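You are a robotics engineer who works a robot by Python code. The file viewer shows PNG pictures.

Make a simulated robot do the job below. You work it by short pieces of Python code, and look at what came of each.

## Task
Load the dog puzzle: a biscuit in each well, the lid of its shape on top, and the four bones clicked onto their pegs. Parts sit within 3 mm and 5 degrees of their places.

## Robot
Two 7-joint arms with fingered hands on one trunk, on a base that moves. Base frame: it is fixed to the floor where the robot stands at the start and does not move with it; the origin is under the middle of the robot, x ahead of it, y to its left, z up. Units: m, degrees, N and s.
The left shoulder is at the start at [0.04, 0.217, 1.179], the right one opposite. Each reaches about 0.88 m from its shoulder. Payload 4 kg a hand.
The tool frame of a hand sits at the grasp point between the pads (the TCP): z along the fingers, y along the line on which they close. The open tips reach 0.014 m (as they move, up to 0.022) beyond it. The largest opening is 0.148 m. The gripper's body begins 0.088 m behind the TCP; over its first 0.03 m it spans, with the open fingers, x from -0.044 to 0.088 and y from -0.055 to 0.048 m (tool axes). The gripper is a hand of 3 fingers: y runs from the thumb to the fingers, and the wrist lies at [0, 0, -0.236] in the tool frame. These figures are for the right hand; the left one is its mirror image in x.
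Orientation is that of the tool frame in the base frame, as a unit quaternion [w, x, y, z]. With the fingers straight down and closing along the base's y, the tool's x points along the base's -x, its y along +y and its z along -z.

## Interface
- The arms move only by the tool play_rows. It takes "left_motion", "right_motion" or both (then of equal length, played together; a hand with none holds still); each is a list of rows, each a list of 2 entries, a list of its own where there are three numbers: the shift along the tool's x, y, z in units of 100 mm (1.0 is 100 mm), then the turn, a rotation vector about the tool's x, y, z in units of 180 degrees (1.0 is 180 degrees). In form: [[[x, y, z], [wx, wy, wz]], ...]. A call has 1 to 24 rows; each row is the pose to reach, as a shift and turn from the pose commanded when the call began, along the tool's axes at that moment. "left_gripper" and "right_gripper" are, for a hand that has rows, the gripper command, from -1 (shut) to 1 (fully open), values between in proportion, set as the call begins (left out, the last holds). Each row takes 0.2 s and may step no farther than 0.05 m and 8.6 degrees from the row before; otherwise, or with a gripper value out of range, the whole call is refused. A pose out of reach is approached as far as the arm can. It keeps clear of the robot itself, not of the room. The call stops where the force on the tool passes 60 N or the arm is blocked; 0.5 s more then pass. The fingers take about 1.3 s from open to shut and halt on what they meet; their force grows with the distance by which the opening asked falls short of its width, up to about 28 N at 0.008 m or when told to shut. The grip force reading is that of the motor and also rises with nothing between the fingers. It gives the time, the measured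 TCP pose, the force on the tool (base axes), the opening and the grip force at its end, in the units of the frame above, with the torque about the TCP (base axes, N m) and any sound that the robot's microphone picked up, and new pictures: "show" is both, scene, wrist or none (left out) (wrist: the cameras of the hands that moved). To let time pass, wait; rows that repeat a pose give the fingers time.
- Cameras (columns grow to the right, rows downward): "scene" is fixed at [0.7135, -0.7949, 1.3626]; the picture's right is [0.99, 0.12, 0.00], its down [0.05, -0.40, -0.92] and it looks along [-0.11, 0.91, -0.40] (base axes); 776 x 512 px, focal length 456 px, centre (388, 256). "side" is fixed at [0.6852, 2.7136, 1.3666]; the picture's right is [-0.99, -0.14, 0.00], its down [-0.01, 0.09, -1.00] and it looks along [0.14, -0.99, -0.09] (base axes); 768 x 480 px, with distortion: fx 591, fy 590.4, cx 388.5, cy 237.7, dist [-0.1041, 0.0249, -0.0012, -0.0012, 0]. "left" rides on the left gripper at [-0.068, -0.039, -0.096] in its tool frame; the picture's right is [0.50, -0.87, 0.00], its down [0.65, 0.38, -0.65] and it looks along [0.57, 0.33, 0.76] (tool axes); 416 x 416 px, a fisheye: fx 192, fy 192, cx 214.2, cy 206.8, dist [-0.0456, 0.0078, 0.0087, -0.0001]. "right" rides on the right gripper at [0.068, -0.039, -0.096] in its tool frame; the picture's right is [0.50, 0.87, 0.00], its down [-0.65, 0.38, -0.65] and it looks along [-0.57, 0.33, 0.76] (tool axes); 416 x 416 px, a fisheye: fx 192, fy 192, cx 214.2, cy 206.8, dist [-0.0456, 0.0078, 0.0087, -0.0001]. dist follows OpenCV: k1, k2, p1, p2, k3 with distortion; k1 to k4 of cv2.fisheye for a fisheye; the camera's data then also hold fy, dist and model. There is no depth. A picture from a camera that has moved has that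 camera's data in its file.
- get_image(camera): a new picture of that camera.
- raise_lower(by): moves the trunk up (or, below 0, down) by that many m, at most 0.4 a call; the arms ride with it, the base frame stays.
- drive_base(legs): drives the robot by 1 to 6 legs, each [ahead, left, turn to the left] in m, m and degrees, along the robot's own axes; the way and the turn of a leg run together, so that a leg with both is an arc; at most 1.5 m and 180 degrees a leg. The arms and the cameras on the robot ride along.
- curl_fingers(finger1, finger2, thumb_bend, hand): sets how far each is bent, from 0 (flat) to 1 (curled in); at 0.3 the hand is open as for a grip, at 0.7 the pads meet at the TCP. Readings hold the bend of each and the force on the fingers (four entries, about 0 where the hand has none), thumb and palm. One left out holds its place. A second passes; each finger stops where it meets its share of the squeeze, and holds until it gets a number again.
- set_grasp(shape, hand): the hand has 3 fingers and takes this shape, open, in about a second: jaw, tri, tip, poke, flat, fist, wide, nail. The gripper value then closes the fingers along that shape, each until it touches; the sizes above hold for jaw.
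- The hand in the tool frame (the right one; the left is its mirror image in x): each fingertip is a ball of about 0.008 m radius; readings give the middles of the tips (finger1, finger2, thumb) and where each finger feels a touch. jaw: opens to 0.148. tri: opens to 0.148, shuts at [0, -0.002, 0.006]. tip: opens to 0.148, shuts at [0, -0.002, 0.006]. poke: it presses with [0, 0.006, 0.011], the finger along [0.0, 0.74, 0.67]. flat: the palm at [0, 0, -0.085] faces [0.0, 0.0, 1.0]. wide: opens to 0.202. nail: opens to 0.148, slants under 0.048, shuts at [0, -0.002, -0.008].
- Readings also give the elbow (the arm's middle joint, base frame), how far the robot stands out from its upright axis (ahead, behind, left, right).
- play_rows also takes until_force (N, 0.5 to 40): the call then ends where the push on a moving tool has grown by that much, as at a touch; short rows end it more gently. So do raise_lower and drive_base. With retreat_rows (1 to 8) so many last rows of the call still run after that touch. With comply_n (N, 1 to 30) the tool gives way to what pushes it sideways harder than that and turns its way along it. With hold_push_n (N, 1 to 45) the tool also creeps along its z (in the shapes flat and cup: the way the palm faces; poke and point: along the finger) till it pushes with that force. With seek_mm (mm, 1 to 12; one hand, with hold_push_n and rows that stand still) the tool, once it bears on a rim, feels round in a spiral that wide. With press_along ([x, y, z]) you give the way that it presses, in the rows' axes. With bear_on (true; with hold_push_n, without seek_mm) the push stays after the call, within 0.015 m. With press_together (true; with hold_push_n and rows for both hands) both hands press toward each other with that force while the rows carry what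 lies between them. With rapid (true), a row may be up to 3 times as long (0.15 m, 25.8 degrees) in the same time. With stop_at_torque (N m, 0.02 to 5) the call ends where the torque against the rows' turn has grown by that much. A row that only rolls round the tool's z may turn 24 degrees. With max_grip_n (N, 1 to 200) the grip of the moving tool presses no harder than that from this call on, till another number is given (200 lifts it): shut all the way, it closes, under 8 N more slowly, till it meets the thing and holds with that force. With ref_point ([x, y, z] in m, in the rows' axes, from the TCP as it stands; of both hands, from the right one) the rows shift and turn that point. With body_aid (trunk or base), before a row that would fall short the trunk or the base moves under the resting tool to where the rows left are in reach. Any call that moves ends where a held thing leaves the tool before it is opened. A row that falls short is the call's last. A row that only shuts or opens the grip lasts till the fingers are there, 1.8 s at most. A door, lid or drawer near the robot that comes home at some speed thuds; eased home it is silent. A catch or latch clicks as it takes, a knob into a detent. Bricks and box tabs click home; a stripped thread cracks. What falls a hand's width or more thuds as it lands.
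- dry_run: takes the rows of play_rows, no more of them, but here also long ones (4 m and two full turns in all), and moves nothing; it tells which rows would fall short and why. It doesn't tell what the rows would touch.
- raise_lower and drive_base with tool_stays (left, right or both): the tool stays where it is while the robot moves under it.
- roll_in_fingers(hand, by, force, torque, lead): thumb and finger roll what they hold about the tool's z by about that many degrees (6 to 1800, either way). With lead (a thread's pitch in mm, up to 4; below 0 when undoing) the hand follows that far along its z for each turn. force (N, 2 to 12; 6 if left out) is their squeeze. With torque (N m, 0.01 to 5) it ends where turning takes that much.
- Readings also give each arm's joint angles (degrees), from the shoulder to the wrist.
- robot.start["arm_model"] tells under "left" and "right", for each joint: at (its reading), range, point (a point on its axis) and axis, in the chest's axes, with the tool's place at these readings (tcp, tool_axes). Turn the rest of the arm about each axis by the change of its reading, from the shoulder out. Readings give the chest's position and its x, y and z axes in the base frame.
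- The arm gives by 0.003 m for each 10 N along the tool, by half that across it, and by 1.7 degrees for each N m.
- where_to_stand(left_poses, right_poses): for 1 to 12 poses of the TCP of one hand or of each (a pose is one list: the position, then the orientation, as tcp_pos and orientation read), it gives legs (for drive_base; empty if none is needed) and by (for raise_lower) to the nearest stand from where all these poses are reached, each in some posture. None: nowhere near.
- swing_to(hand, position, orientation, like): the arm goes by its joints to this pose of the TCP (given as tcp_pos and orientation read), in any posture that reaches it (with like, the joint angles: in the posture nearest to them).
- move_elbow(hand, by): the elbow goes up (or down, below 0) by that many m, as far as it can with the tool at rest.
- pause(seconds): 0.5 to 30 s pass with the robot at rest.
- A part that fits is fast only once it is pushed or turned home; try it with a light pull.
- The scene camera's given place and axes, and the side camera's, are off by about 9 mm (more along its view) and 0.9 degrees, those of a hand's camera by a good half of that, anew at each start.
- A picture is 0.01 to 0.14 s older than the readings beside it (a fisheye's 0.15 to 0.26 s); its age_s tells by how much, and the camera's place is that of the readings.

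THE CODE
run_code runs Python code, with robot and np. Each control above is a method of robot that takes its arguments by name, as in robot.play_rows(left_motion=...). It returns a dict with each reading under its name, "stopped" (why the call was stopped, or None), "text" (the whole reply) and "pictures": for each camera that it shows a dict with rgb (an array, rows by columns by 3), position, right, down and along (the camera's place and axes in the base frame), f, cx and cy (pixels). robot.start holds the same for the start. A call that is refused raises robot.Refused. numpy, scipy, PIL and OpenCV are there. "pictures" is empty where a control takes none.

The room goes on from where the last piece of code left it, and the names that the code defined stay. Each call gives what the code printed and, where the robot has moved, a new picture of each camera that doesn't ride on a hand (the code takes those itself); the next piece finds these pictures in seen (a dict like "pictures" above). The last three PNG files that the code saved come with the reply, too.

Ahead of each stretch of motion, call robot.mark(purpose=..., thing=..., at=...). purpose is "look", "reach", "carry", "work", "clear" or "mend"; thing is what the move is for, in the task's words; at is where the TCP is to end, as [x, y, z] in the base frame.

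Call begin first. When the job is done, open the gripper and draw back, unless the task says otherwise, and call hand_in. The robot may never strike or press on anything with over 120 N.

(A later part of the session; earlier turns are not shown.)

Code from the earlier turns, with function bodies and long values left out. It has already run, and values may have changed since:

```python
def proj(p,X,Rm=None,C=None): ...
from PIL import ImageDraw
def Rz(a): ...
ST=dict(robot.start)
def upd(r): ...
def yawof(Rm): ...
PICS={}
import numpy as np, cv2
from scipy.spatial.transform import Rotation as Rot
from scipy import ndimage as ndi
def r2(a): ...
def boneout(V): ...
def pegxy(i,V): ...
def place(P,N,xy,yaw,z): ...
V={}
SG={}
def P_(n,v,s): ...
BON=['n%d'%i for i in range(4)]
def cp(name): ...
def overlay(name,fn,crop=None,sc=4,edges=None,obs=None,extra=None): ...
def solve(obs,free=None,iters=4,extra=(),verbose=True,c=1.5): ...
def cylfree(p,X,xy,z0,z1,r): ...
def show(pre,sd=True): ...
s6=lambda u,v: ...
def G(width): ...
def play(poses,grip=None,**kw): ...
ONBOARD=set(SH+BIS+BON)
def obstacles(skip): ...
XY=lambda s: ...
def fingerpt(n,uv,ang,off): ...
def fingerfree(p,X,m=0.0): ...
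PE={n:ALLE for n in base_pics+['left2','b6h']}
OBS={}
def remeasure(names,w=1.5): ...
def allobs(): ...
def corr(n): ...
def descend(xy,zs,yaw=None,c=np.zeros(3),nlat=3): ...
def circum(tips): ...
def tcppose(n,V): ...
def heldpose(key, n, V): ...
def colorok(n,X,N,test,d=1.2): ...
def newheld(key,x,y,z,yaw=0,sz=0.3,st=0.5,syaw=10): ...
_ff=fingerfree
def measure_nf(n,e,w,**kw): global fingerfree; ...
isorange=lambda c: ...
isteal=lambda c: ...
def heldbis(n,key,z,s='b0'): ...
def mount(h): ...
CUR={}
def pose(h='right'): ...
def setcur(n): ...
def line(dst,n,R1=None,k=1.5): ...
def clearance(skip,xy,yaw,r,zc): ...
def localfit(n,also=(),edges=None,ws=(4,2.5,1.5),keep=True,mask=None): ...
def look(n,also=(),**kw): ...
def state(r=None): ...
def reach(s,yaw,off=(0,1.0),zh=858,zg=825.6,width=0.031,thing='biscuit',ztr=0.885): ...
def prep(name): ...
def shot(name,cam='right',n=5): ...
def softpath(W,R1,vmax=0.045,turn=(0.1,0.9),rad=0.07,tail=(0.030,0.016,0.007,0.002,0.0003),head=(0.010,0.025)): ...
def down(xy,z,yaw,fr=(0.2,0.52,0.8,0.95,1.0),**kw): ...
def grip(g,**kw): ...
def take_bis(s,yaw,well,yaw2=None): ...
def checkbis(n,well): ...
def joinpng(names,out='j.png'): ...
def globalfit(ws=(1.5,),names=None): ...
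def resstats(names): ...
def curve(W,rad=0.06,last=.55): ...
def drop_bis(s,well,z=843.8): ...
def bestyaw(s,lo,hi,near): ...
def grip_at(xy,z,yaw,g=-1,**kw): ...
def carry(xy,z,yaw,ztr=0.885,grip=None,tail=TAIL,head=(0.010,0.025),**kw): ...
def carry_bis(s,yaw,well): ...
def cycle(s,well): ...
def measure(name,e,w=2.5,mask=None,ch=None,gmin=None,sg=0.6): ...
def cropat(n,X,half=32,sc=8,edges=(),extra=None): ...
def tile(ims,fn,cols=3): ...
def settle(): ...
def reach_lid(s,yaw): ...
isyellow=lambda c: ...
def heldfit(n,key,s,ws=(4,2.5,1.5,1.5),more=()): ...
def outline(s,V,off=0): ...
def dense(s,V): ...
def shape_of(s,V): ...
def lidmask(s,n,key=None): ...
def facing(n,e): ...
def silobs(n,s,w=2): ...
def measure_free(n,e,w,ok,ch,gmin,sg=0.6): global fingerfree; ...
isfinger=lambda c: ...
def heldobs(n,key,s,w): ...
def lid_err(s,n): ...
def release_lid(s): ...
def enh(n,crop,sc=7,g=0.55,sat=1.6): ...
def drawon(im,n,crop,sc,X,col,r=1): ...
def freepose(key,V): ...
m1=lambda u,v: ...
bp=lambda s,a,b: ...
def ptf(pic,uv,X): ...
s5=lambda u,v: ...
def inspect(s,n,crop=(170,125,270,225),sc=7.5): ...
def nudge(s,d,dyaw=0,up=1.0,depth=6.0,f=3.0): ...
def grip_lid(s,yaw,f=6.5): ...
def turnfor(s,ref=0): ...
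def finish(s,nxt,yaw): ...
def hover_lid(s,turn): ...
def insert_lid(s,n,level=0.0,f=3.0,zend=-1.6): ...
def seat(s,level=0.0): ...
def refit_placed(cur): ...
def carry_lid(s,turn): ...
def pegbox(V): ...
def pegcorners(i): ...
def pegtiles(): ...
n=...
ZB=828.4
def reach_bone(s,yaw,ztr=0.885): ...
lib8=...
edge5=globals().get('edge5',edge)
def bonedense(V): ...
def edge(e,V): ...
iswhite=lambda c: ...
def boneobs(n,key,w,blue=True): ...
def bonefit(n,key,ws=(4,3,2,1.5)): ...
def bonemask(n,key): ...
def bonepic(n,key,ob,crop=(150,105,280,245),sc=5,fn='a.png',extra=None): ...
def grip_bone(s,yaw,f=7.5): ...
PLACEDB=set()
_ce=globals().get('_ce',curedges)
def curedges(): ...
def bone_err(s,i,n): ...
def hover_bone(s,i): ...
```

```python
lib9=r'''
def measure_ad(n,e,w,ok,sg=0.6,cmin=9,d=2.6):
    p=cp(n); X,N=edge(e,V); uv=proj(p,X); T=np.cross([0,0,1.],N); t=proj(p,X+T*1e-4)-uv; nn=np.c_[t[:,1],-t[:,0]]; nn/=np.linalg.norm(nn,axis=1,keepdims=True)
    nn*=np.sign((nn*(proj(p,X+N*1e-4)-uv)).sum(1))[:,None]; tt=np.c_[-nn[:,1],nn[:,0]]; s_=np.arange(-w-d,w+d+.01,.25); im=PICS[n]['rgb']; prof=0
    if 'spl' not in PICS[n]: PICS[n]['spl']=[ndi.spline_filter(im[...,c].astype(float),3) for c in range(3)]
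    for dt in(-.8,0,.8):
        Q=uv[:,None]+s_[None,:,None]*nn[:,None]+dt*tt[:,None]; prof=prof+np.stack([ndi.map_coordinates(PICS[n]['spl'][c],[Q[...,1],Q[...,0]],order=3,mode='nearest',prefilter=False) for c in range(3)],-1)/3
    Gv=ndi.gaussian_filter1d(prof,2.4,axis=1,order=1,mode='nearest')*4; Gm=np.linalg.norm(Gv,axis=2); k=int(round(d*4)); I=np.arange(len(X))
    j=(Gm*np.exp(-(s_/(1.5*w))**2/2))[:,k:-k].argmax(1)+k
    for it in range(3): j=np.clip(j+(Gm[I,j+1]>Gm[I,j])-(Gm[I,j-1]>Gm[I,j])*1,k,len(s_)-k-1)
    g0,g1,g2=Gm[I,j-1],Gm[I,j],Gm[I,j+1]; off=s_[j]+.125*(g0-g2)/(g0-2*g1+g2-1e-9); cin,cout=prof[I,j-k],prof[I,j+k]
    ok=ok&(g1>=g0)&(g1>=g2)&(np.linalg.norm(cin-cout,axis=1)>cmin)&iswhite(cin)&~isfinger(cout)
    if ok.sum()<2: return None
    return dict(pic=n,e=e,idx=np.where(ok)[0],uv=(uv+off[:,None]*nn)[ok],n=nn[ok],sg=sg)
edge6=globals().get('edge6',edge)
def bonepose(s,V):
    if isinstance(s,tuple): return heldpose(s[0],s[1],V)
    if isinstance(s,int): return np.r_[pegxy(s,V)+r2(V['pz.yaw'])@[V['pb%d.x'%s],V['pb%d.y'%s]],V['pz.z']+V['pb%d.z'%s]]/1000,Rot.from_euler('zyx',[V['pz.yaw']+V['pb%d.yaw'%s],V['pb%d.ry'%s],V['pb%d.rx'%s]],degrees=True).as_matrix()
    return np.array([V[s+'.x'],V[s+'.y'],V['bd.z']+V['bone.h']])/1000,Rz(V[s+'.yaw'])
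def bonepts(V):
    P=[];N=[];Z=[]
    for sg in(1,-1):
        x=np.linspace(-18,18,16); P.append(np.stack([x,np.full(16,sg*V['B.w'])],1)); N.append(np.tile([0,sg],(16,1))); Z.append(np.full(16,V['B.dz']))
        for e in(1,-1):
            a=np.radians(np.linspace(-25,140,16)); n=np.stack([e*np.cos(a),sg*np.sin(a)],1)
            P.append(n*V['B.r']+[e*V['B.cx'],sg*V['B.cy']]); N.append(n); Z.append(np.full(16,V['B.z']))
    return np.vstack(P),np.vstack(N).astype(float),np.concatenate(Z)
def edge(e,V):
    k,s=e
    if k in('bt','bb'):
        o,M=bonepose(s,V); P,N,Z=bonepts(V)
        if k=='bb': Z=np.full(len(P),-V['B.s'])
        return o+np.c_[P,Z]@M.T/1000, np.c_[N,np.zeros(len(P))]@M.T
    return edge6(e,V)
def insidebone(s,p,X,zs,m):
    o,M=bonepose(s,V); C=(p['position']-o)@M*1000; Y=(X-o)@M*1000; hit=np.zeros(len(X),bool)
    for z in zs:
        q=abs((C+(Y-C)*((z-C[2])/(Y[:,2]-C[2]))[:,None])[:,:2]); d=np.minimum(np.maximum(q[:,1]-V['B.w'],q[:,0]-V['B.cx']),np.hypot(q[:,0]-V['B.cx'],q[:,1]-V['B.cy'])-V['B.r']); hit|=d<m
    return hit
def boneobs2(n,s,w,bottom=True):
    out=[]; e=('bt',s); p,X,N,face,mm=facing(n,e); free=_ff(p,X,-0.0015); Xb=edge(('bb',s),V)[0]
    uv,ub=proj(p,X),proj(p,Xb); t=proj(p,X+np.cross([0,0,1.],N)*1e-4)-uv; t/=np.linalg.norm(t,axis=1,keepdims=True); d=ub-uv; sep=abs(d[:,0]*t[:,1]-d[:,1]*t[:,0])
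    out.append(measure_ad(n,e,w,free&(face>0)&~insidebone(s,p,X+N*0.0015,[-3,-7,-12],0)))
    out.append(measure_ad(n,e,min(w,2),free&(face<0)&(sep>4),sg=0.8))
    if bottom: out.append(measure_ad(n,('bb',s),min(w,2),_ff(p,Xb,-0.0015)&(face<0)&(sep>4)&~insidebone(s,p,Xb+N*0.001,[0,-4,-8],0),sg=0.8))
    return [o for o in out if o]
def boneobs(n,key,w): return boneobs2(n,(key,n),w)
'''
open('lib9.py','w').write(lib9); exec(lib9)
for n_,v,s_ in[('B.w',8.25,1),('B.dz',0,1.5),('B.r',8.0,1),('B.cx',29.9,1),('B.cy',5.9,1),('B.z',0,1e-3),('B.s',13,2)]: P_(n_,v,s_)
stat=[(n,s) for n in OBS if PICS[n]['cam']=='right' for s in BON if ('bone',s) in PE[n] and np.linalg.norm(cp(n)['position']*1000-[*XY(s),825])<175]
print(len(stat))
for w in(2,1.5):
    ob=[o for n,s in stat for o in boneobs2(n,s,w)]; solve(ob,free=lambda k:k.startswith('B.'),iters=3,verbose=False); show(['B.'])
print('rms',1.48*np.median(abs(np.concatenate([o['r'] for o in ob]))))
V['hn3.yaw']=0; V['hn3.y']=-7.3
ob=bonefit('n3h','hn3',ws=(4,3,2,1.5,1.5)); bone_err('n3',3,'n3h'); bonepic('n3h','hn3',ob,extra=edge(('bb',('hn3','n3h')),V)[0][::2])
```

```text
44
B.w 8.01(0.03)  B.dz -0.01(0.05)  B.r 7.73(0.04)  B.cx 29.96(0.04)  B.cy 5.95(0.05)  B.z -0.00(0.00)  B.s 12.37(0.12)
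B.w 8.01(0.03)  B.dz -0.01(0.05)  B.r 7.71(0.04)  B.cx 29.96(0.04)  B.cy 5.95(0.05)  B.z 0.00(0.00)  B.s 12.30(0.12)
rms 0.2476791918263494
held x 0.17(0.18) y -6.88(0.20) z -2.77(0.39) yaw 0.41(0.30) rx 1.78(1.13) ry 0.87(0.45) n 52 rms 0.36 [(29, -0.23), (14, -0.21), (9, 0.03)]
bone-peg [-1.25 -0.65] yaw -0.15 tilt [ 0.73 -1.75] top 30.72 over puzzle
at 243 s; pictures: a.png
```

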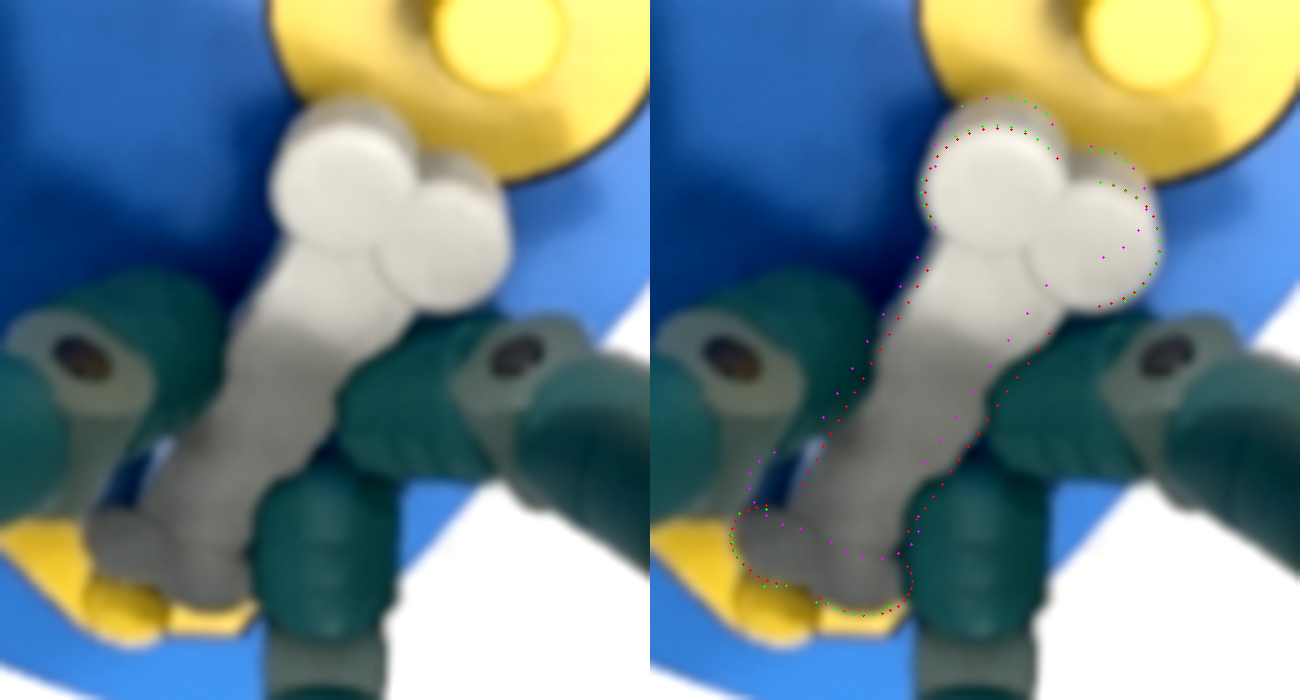

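```python
def insert_bone(s,i,n,f=5.0,level=0.5):
    d,y,b,M=bone_err(s,i,n); p0,R0=pose(); top=heldpose('h'+s,n,V)[0][2]*1000-V['pz.z']
    rv=level*np.cross(M[:,2],[0,0,1.]); D=Rz(-y)@Rot.from_rotvec(rv).as_matrix(); p1=b+D@(p0-b)-np.r_[d,0]/1000
    hs=[min(top,max(25.5,(top+25.5)/2-1)),min(top,24.8),23.5,22,20.4,18.6,16.8,15.2,13.8,12.6,11.6,10.8,10.2]
    return play([(p1+[0,0,(h-top)/1000],D@R0) for h in hs],until_force=f)
def bonelook(s,i,n):
    key='h'+s; shot(n,n=6); prep(n); localfit(n,mask=bonemask(n,key)); SG[key+'.z']=(V[key+'.z'],1.5); ob=bonefit(n,key,ws=(3,2,1.5)); bone_err(s,i,n); bonepic(n,key,ob,extra=edge(('bb',(key,n)),V)[0][::2])
robot.mark(purpose='carry',thing='bone',at=[0.6079,0.3508,0.8445])
r=insert_bone('n3',3,'n3h'); print(r['right_moment']); bonelook('n3',3,'n3i')
```

```text
bone-peg [-1.25 -0.65] yaw -0.15 tilt [ 0.73 -1.75] top 30.72 over puzzle
t 247.0 [608.6 351.8 844.3] yaw 5.2 F [-0.1, 1.2, 1.4] w 0.0202 ff [5.4, 6.0, 9.4] tips [[9.3, 6.6, 4.4], [-8.9, 7.2, 3.7], [0.5, -20.3, 4.9]] q7 144.5 STOP stopped in row 13 (right hand): the force on the tool changed by as much as was asked; the commanded pose now lies on the row's line, as far along as the tool got
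    right_touch [[0.0089, 0.0006, 0.004], [-0.0086, 0.0009, 0.0051], [-0.0001, -0.0153, 0.0048]]
    heard snap
[0.04, -0.02, 0.02]
n3i fit [607.8 351.4 843.8] yaw 5.12 sd [np.float64(0.1), np.float64(0.08), np.float64(0.12)] pic [608.5 352.1 845. ] n 134 rms 0.27
held x -0.38(0.21) y -6.80(0.19) z -0.77(0.43) yaw 0.53(0.27) rx 0.62(0.95) ry 0.37(0.44) n 48 rms 0.20 [(29, -0.07), (15, -0.02), (4, 0.2)]
bone-peg [-0.45  0.12] yaw -0.07 tilt [0.01 0.44] top 15.07 over puzzle
at 247 s; pictures: scene, side, a.png
```

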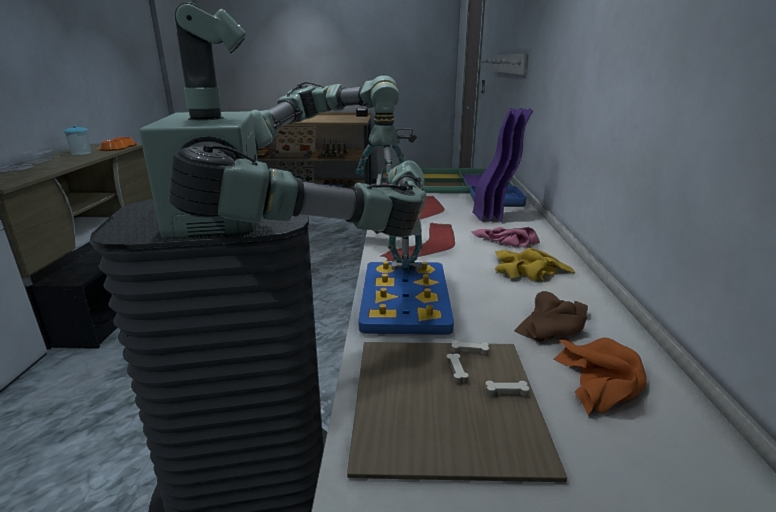

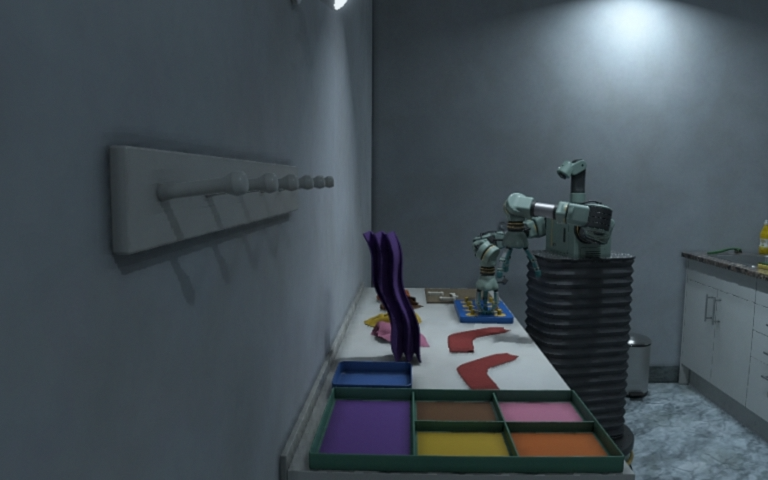

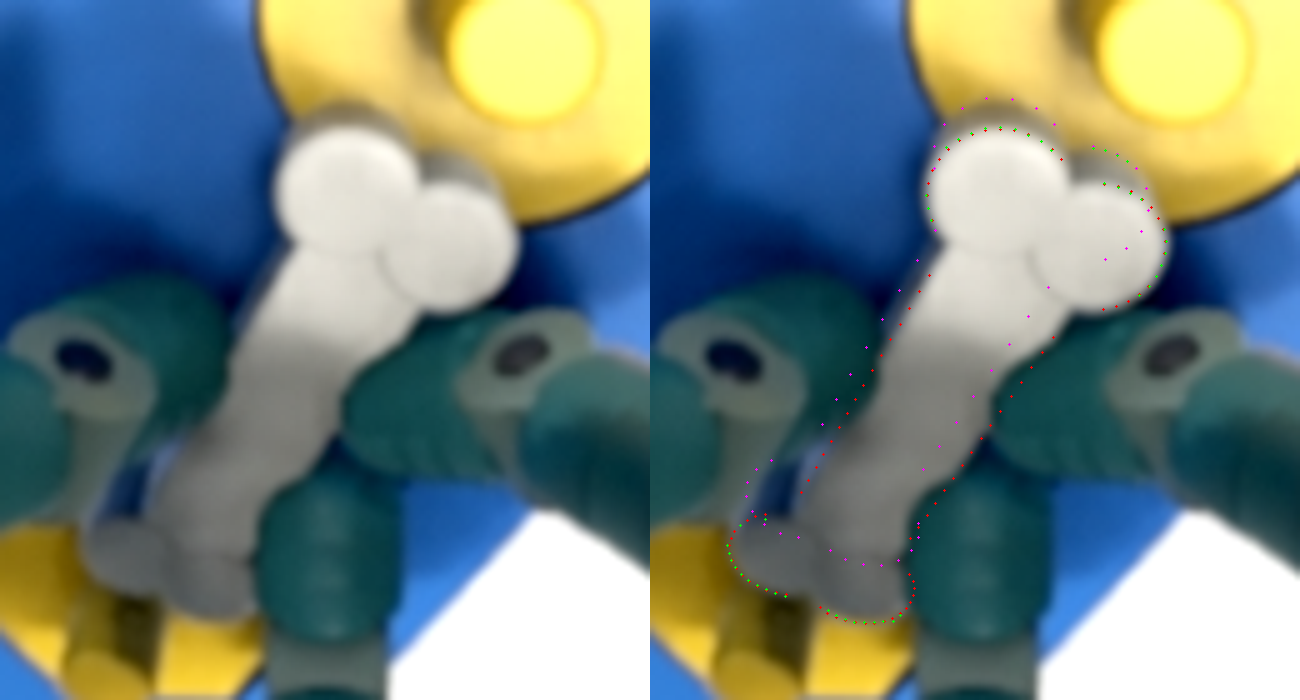

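```python
def pull(s,i):
    p0,R0=pose(); robot.mark(purpose='work',thing='bone',at=[*map(float,p0+[0,0,.002])])
    r=play([(p0+[0,0,z/1000],R0) for z in(0.8,1.5,2.1,2.7,3.2,3.2,3.2)],until_force=3.0)
    bonelook(s,i,s+'p'); return r
r=pull('n3',3)
```

```text
t 248.4 [608.6 352.1 844.1] yaw 5.2 F [-0.4, 1.8, -1.4] w 0.0201 ff [4.7, 5.6, 8.9] tips [[9.3, 6.6, 4.4], [-8.3, 6.3, 5.1], [0.5, -20.3, 4.9]] q7 144.6 STOP stopped in row 5 (right hand): the force on the tool changed by as much as was asked; the commanded pose now lies on the row's line, as far along as the tool got
    right_touch [[0.0093, 0.0009, 0.0043], [-0.0087, 0.0013, 0.0044], [0.0004, -0.0152, 0.0058]]
n3p fit [607.8 351.2 844.6] yaw 5.13 sd [np.float64(0.1), np.float64(0.08), np.float64(0.12)] pic [608.  351.4 845.5] n 133 rms 0.24
held x -0.41(0.21) y -6.64(0.18) z -1.29(0.42) yaw 0.61(0.26) rx 0.79(0.93) ry 0.46(0.43) n 51 rms 0.29 [(30, -0.0), (16, 0.06), (5, 0.28)]
bone-peg [-0.6   0.13] yaw 0.01 tilt [0.15 0.28] top 15.33 over puzzle
at 248 s; pictures: scene, side, a.png
```

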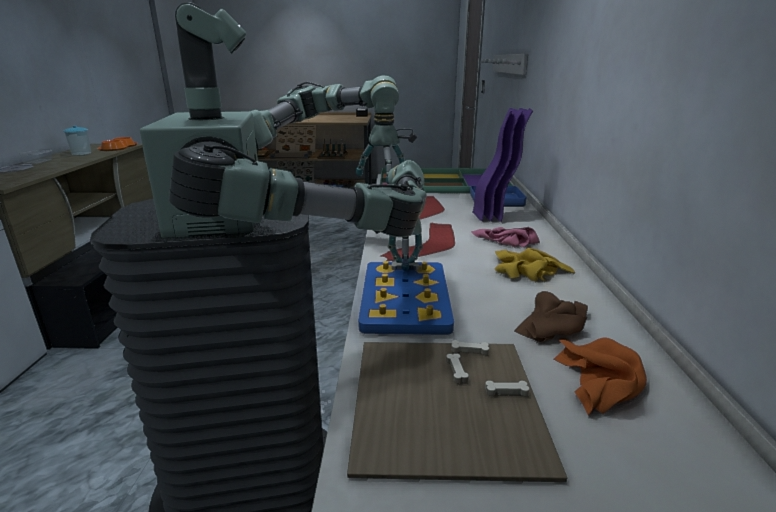

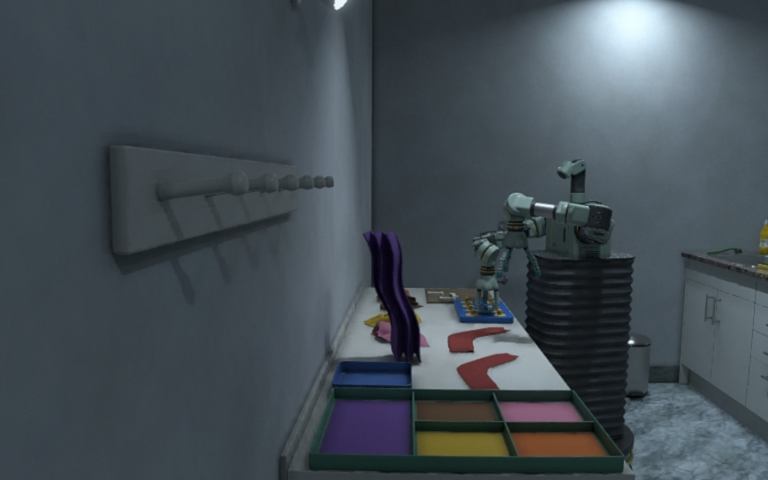

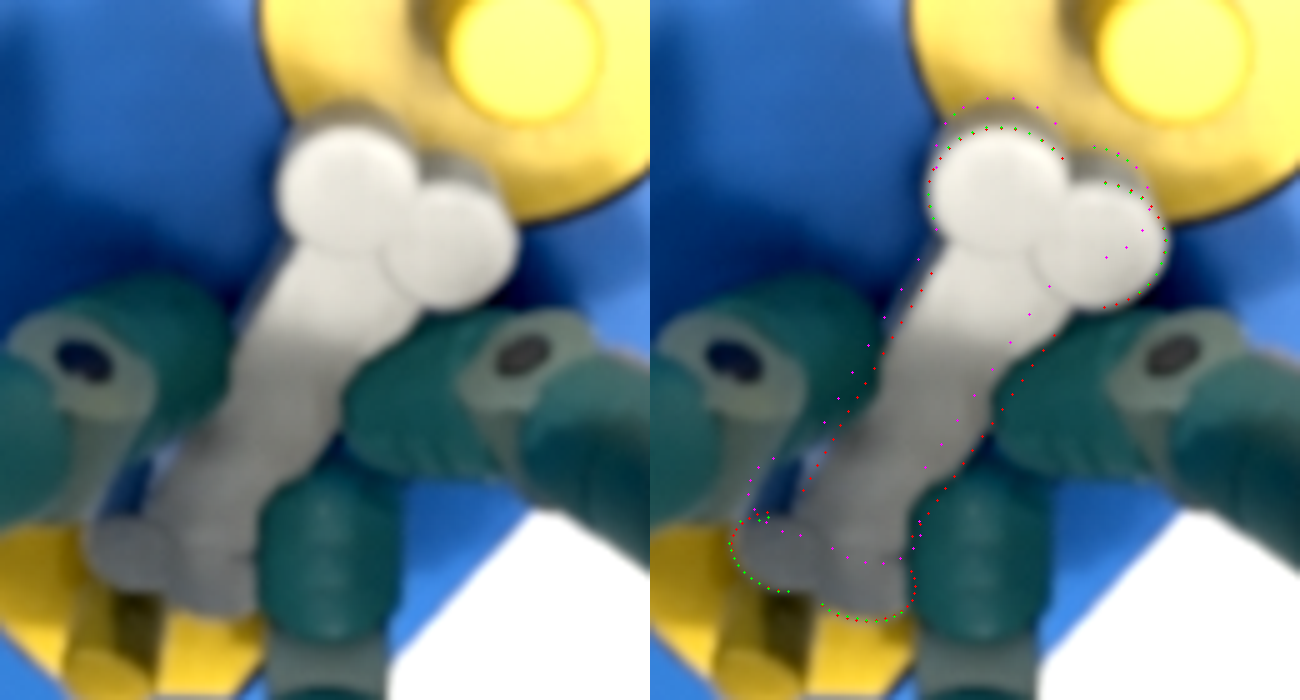

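```python
def release_bone(s,i):
    p0,R0=pose(); y=yawof(R0); dst=p0+np.r_[r2(y)@[0,0.0025],0.0003]
    robot.mark(purpose='clear',thing='bone',at=[*map(float,dst)])
    r=play([(dst,R0)]*3,G(0.054)); n=s+'r'; shot(n,n=6); prep(n)
    for a,v,s_ in[('x',0,2),('y',0,2),('z',14.8,1.5),('yaw',0,3),('rx',0,1),('ry',0,1)]: P_('pb%d.%s'%(i,a),v,s_)
    def m(p,X): return ~insidebone(i,p,X,[0,-7,-14],3)
    localfit(n,mask=m)
    for w in(3,1.5): ob=boneobs2(n,i,w); solve(ob,free=lambda k:k.startswith('pb%d.'%i),iters=2,verbose=False)
    show(['pb%d'%i]); PLACEDB.add(i); overlay(n,'b.png',(110,80,320,290),3,edges=[('bt',i)])
    CUR.update(t=ST['time_s'],p=dst,R=R0)
release_bone('n3',3)
print(reach_bone('n0',-0.5)); joinpng(['b.png','c.png'])
```

```text
t 249.6 [607.8 353.5 845.7] yaw 5.2 F [-0.2, -0.2, 0.2] w 0.0535 ff [0.1, 0.0, 0.1] tips [[28.2, 16.9, 5.6], [-28.3, 16.7, 6.3], [0.0, -37.2, 6.0]] q7 144.4 
    right_mean force [0.14, -0.35, -0.29]
n3r fit [607.3 354.  845.2] yaw 5.18 sd [np.float64(0.1), np.float64(0.08), np.float64(0.12)] pic [607.6 353.5 845.5] n 141 rms 0.24
pb3.x -0.47(0.23)  pb3.y 0.27(0.15)  pb3.z 15.27(0.44)  pb3.yaw 0.03(0.21)  pb3.rx -0.30(0.73)  pb3.ry 0.17(0.43)
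t 253.3 [777.3   9.9 833.1] yaw -0.3 F [0.0, -0.2, 0.1] w 0.0546 ff [0.1, 0.0, 0.1] tips [[30.3, 17.5, 6.0], [-31.3, 17.5, 6.2], [0.7, -34.2, 5.7]] q7 124.2 
n0d fit [775.7   9.7 831.4] yaw -0.28 sd [np.float64(0.06), np.float64(0.07), np.float64(0.09)] pic [775.3   9.  830.9] n 211 rms 0.30
n0.x 775.47(0.06)  n0.y -2.48(0.04)  n0.yaw -0.60(0.10)
off in hand [ -0.14 -12.17]
True
at 254 s; pictures: scene, side, j.png
```

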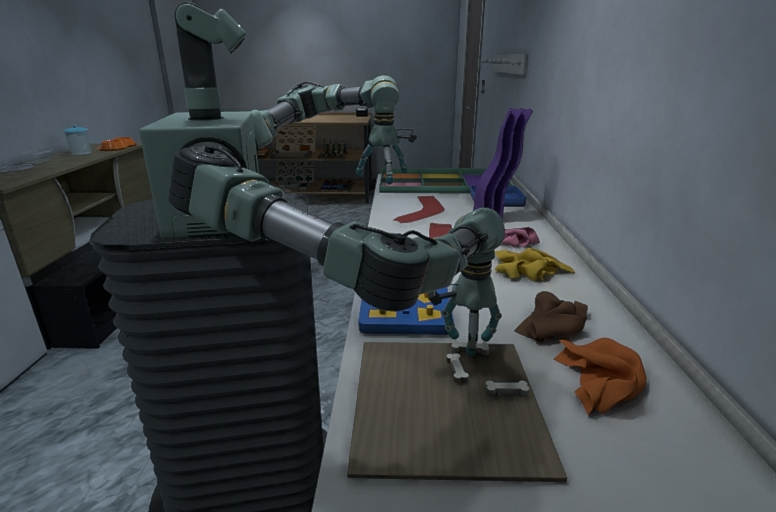

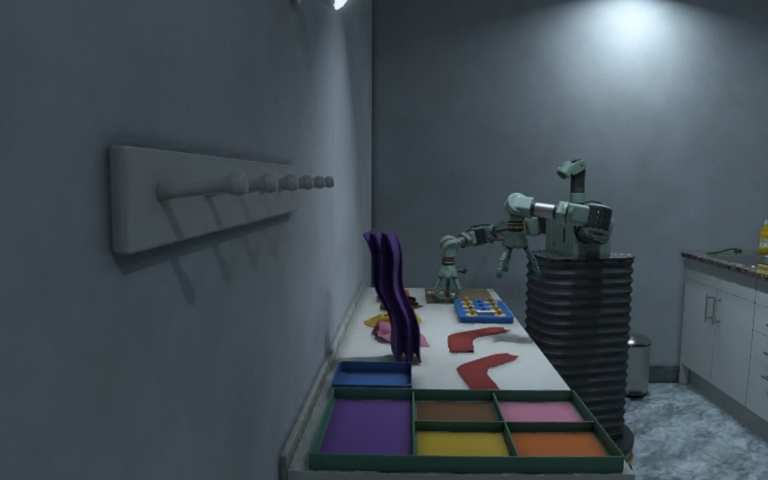

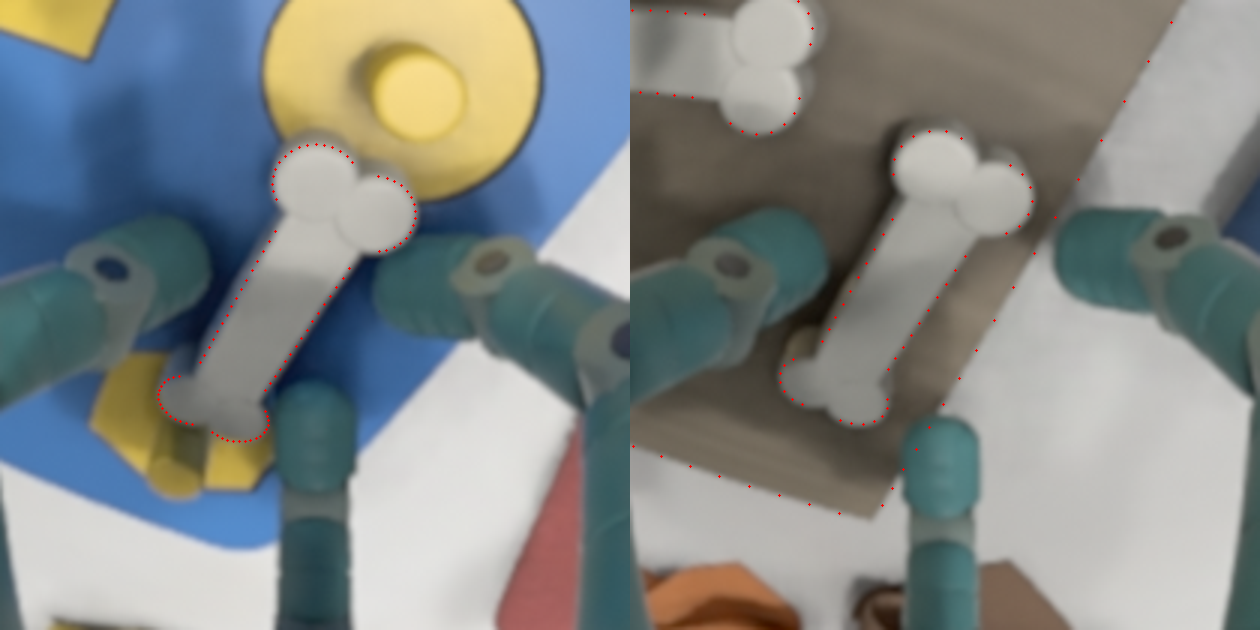

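```python
ZB=827.6
def grip_bone(s,yaw,f=7.5):
    grip_at(XY(s)-r2(yaw)@[0,-6.8],ZB,yaw,max_grip_n=f,more=5); ONBOARD.discard(s)
    n=s+'g'; shot(n,n=5); prep(n); localfit(n,mask=lambda p,X:cylfree(p,X,XY(s),812,826,44))
    T,Rt=pose(); y=yawof(Rt); key='h'+s
    newheld(key,0,-6.5,V['bd.z']+V['bone.h']-T[2]*1000,V[s+'.yaw']-y,sz=0.5,st=1.0,syaw=3); print('expected z %.2f'%V[key+'.z'])
    ob=bonefit(n,key); V[key+'.z']+=0.5; return min(ST['right_finger forces'][i] for i in(0,1,4))>1
def hover_bone(s,i):
    key='h'+s; yaw=V['pz.yaw']-V[key+'.yaw']; xy=pegxy(i,V)-r2(yaw)@XY(key)
    robot.mark(purpose='carry',thing='bone',at=[*map(float,xy/1000),0.845])
    r=carry(xy,860.5,yaw,ztr=0.887,head=(0.006,0.016,0.03),tail=(0.036,0.025,0.015,0.007,0.002))
    if r['stopped']: return False
    settle(); n=s+'h'; shot(n,n=8); prep(n); SG[key+'.z']=(V[key+'.z'],0.6); SG[key+'.rx']=SG[key+'.ry']=(0,1.5)
    localfit(n,mask=bonemask(n,key)); ob=bonefit(n,key,ws=(4,3,2,1.5,1.5)); bone_err(s,i,n); bonepic(n,key,ob,extra=edge(('bb',(key,n)),V)[0][::2]); return True
if grip_bone('n0',-0.5): print(hover_bone('n0',2))
```

```text
t 255.8 [775.8   4.3 828. ] yaw -0.7 F [-0.6, 0.4, 0.1] w 0.0178 ff [1.3, 0.2, 1.3] tips [[11.4, 6.9, 7.7], [-14.3, 7.2, 6.8], [0.0, -22.7, 5.5]] q7 123.8 
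    right_mean force [-0.35, 0.0, 0.13]
    right_touch [[0.0114, 0.0003, 0.0069], None, [0.0005, -0.0161, 0.0077]]
n0g fit [775.7   4.2 827.5] yaw -0.69 sd [np.float64(0.07), np.float64(0.11), np.float64(0.1)] pic [775.8   3.6 827.8] n 159 rms 0.20
expected z -2.60
held x -0.02(0.17) y -6.84(0.15) z -2.43(0.33) yaw -0.40(0.26) rx -0.19(0.71) ry -0.39(0.38) n 50 rms 0.20 [(27, -0.02), (16, 0.09), (7, -0.03)]
at 256 s; pictures: scene, side
```

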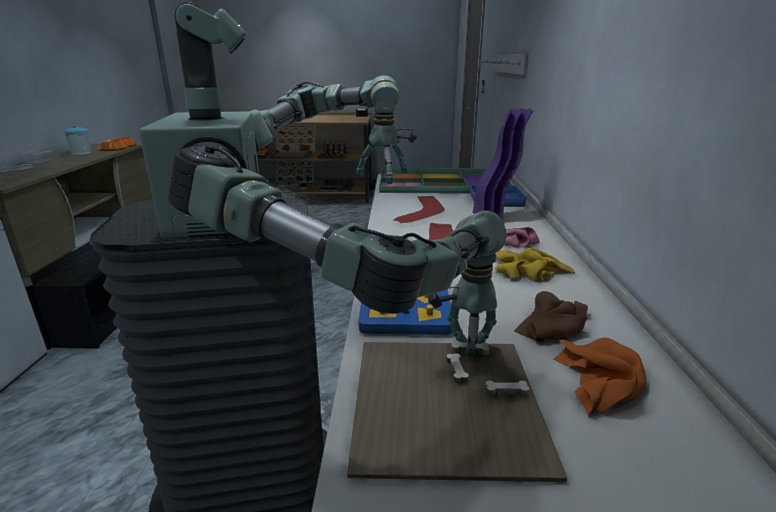

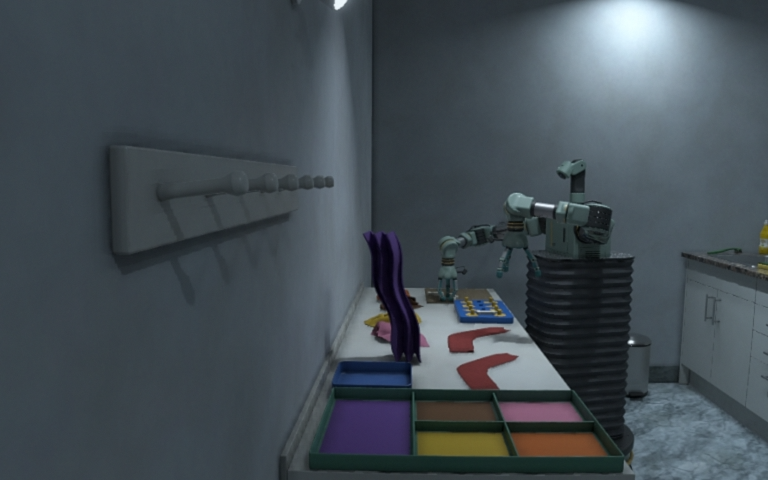

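```python
import inspect
r=upd(robot.pause(seconds=0.5)); state(r)
print(r['text'])
```

```text
t 256.3 [776.    4.2 827.7] yaw -0.6 F [-0.5, -0.4, -0.1] w 0.0176 ff [4.9, 3.5, 7.1] tips [[6.3, 5.8, 5.3], [-8.4, 6.0, 4.1], [0.0, -22.7, 5.5]] q7 123.7 
    right_mean force [-0.51, -0.26, 0.1]
    right_touch [[0.0057, 0.001, 0.0049], [-0.0071, 0.0012, 0.0039], [-0.0002, -0.0164, 0.0061]]
time_s: 256.3
left_tcp_pos: [0.52, 0.5803, 1.039]
left_orientation: [0.0, -0.158, 0.987, -0.001]
left_ft_force: [-0.5, 0.2, -0.9]
left_mean force: [0.02, -0.08, -0.25]
left_moment: [0.02, 0.02, 0.0]
left_width: 0.1481
left_gripper_force: 0.0
left_shape: jaw
left_bend: [0.3, 0.3, 0.3]
left_finger forces: [0.0, 0.1, 0.0, 0.1, 0.1, 0.1]
left_fingertips: [[-0.0708, 0.0407, 0.0062], [0.0702, 0.0412, 0.0056], [0.0, -0.0814, 0.0063]]
left_joint angles: [111.4, 62.0, -100.5, 102.7, -118.4, 118.2, -89.5]
left_elbow: [0.2494, 0.6582, 1.2426]
right_tcp_pos: [0.776, 0.0042, 0.8277]
right_orientation: [-0.003, 0.005, 1.0, 0.001]
right_ft_force: [-0.5, -0.4, -0.1]
right_mean force: [-0.51, -0.26, 0.1]
right_moment: [-0.01, 0.01, -0.02]
right_width: 0.0176
right_gripper_force: 7.6
right_shape: jaw
right_bend: [0.7, 0.7, 0.63]
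right_finger forces: [4.9, 3.5, 0.0, 0.1, 7.1, 0.0]
right_fingertips: [[0.0063, 0.0058, 0.0053], [-0.0084, 0.006, 0.0041], [0.0, -0.0227, 0.0055]]
right_touch: [[0.0057, 0.001, 0.0049], [-0.0071, 0.0012, 0.0039], [-0.0002, -0.0164, 0.0061]]
right_joint angles: [71.9, 43.2, -81.6, 91.4, -135.6, 104.0, 123.7]
right_elbow: [0.6325, -0.2394, 1.0907]
trunk travel left (down, up): [-0.347, 0.159]
robot x, y, heading: [0.1909, 0.0902, 17.8]
stands out: [0.582, 0.276, 0.597, 0.517]
chest position: [0.2008, 0.089, 1.1738]
chest axes: [[0.9508, 0.3097, -0.0044], [-0.3097, 0.9508, -0.0005], [0.0041, 0.0018, 1.0]]
at 256 s; pictures: scene, side
```

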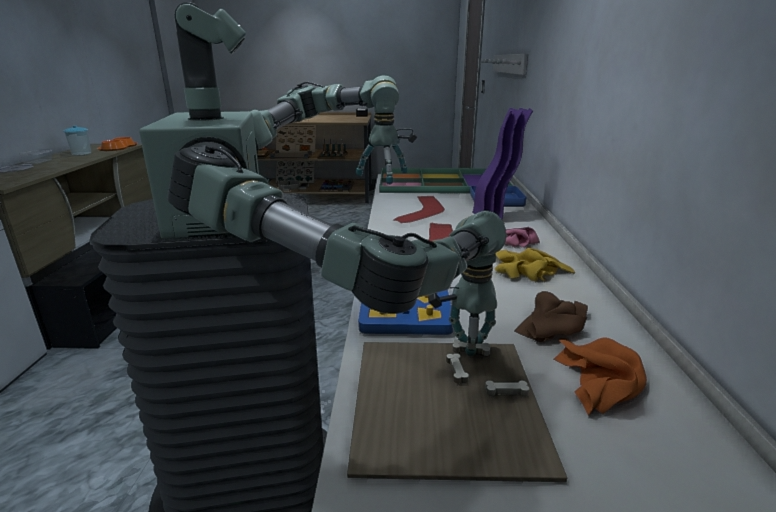

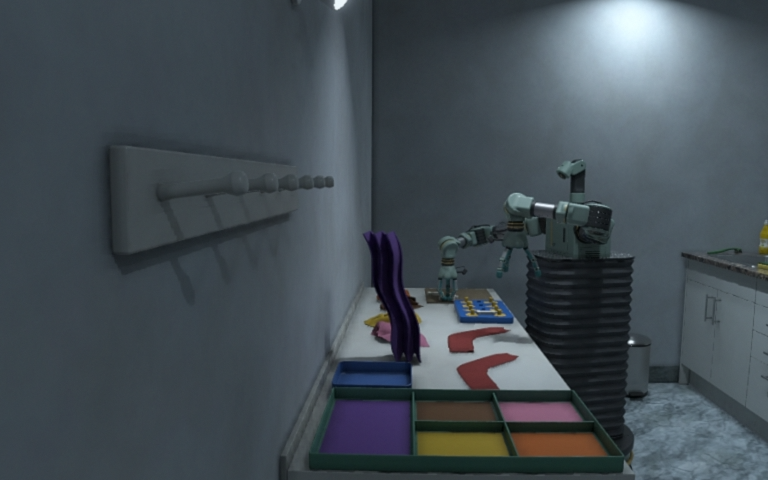

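```python
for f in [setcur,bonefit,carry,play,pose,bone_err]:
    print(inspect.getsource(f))
print(CUR)
n='n0g2'; shot(n,n=5); prep(n); localfit(n,mask=lambda p,X:cylfree(p,X,XY('n0'),812,826,44))
ob=bonefit(n,'hn0'); bonepic(n,'hn0',ob)
print({k:round(V[k],2) for k in V if k.startswith('hn0')})
```

```text
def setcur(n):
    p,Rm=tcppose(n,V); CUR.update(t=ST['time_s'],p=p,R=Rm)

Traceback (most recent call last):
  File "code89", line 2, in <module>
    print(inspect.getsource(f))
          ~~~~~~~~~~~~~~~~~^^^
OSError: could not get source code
at 256 s; pictures: none, as the robot has not moved
```

```python
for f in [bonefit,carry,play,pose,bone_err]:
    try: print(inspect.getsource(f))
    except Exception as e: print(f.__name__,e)
print(CUR)
n='n0g2'; shot(n,n=5); prep(n); localfit(n,mask=lambda p,X:cylfree(p,X,XY('n0'),812,826,44))
ob=bonefit(n,'hn0'); bonepic(n,'hn0',ob)
print({k:round(V[k],2) for k in V if k.startswith('hn0')})
```

```text
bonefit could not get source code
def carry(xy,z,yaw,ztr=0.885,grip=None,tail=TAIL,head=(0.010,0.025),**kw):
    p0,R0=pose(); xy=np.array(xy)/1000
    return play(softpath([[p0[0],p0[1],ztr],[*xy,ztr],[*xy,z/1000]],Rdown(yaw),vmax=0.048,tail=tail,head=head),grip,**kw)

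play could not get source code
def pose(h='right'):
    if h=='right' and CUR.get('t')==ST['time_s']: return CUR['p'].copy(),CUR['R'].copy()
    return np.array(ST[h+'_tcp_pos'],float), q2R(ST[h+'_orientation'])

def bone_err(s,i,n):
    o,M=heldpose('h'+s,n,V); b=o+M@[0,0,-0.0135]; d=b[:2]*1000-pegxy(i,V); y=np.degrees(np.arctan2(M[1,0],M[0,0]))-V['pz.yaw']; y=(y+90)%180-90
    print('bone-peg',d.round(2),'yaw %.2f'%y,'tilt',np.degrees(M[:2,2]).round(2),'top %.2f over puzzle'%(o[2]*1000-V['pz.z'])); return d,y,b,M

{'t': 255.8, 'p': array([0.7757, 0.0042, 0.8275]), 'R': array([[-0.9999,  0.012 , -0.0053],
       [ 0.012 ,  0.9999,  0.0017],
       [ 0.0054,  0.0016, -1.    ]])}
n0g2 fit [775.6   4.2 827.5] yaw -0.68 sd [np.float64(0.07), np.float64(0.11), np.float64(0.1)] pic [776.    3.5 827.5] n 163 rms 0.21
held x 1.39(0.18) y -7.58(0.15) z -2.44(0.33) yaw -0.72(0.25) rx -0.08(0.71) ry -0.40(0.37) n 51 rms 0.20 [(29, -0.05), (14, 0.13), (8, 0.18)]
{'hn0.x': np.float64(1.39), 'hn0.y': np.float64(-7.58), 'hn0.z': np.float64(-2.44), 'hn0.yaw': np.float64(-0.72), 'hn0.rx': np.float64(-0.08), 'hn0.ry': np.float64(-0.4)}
at 256 s; pictures: a.png
```

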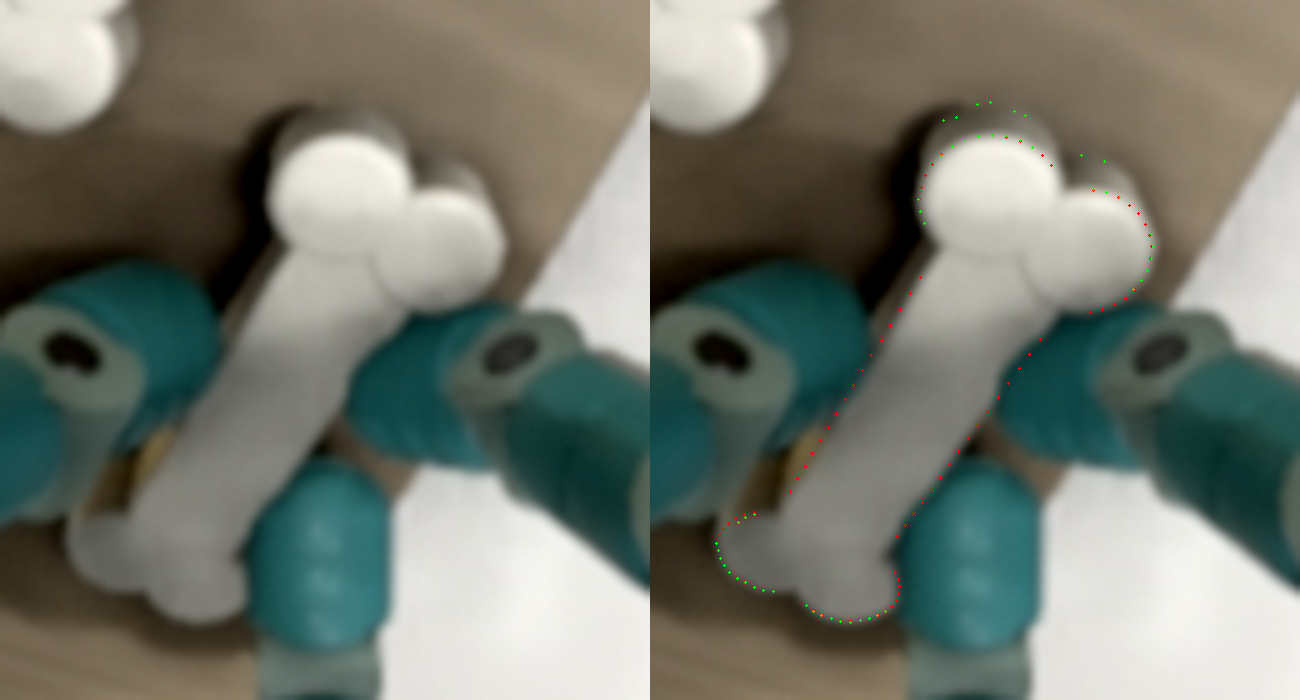

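```python
setcur('n0g2')
print(hover_bone('n0',2))
```

```text
t 260.2 [615.2 270.6 861.4] yaw 6.3 F [0.0, 0.3, 0.5] w 0.0178 ff [6.0, 4.1, 9.9] tips [[6.1, 4.5, 4.3], [-8.7, 5.4, 4.5], [0.0, -22.7, 5.5]] q7 148.3 
    right_touch [[0.0067, -0.0004, 0.0064], [-0.008, -0.0016, 0.0053], [0.0005, -0.0165, 0.0055]]
n0h fit [614.8 270.  860.9] yaw 6.32 sd [np.float64(0.09), np.float64(0.1), np.float64(0.09)] pic [615.4 269.6 861.4] n 206 rms 0.25
held x 1.97(0.18) y -8.06(0.18) z -2.21(0.37) yaw -1.83(0.27) rx 1.98(0.90) ry 0.29(0.42) n 51 rms 0.32 [(30, -0.01), (14, -0.02), (7, 0.14)]
bone-peg [ 0.92 -0.29] yaw -1.23 tilt [ 0.26 -2.12] top 30.62 over puzzle
True
at 261 s; pictures: scene, side, a.png
```

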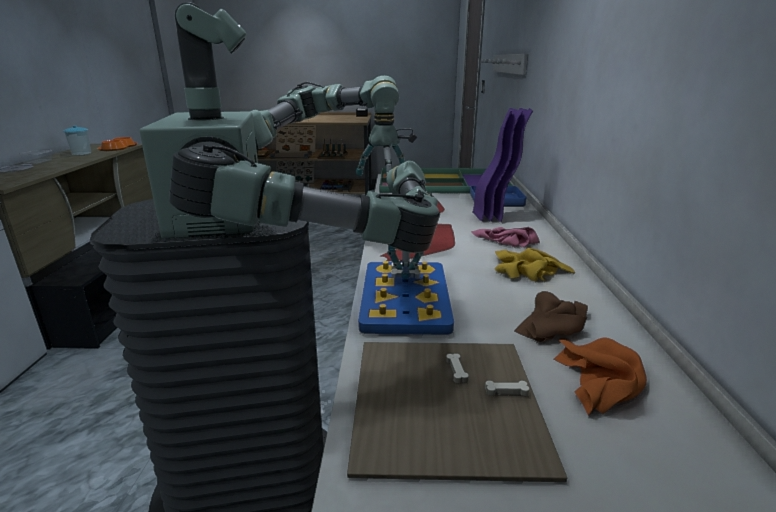

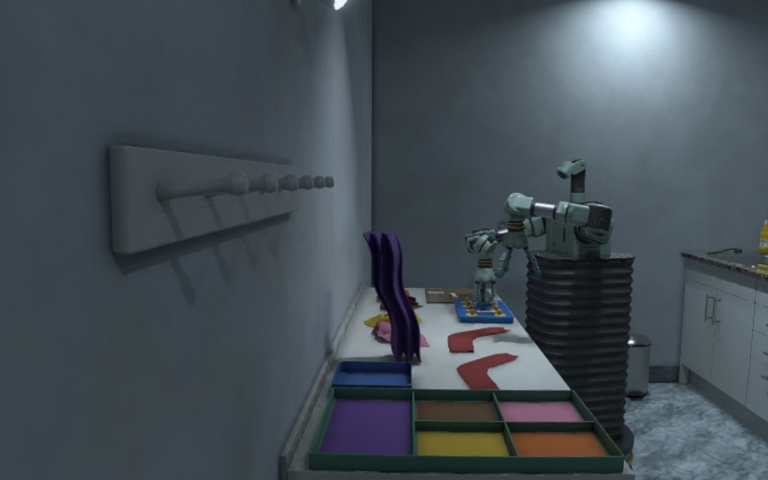

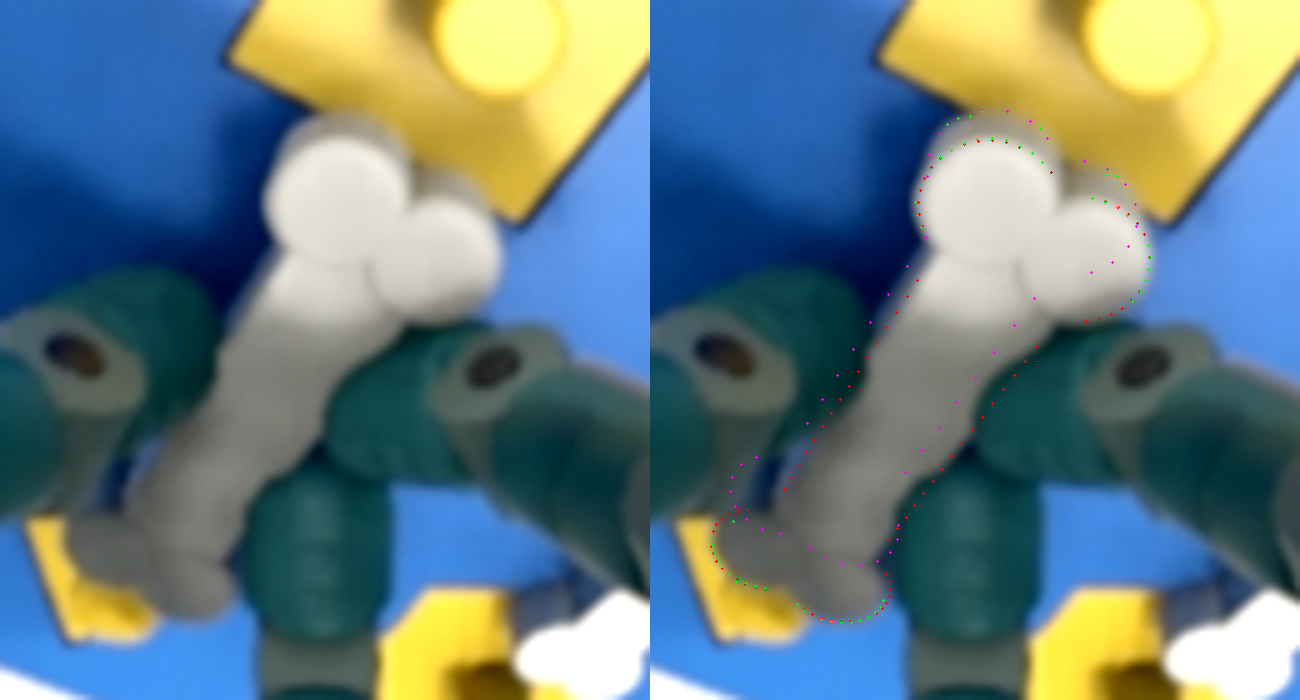

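```python
s,i='n0',2
p0,R0=pose(); robot.mark(purpose='carry',thing='bone',at=[float(p0[0]),float(p0[1]),0.845])
r=insert_bone(s,i,s+'h'); print([l for l in r['text'].split('\n') if 'hear' in l or 'stop' in l]); bonelook(s,i,s+'i')
```

```text
bone-peg [ 0.92 -0.29] yaw -1.23 tilt [ 0.26 -2.12] top 30.62 over puzzle
t 264.2 [613.1 270.8 844. ] yaw 7.8 F [0.5, 1.4, 1.3] w 0.0187 ff [6.7, 4.9, 9.7] tips [[7.8, 6.1, 4.9], [-8.7, 5.4, 4.5], [-0.1, -20.9, 5.9]] q7 146.9 STOP stopped in row 13 (right hand): the force on the tool changed by as much as was asked; the commanded pose now lies on the row's line, as far along as the tool got
    right_touch [[0.0068, 0.0001, 0.005], [-0.0086, 0.0006, 0.0047], [-0.0001, -0.0154, 0.0059]]
    heard snap
['heard: snap', "stopped in row 13 (right hand): the force on the tool changed by as much as was asked; the commanded pose now lies on the row's line, as far along as the tool got"]
n0i fit [613.3 270.9 843.4] yaw 7.79 sd [np.float64(0.08), np.float64(0.08), np.float64(0.08)] pic [613.8 270.8 844. ] n 196 rms 0.23
held x 1.84(0.22) y -8.01(0.17) z -0.60(0.43) yaw -2.05(0.25) rx 0.46(0.85) ry 0.35(0.43) n 52 rms 0.21 [(30, -0.04), (17, -0.07), (5, 0.21)]
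bone-peg [-0.43  0.08] yaw 0.02 tilt [-0.    0.53] top 14.92 over puzzle
at 264 s; pictures: scene, side, a.png
```

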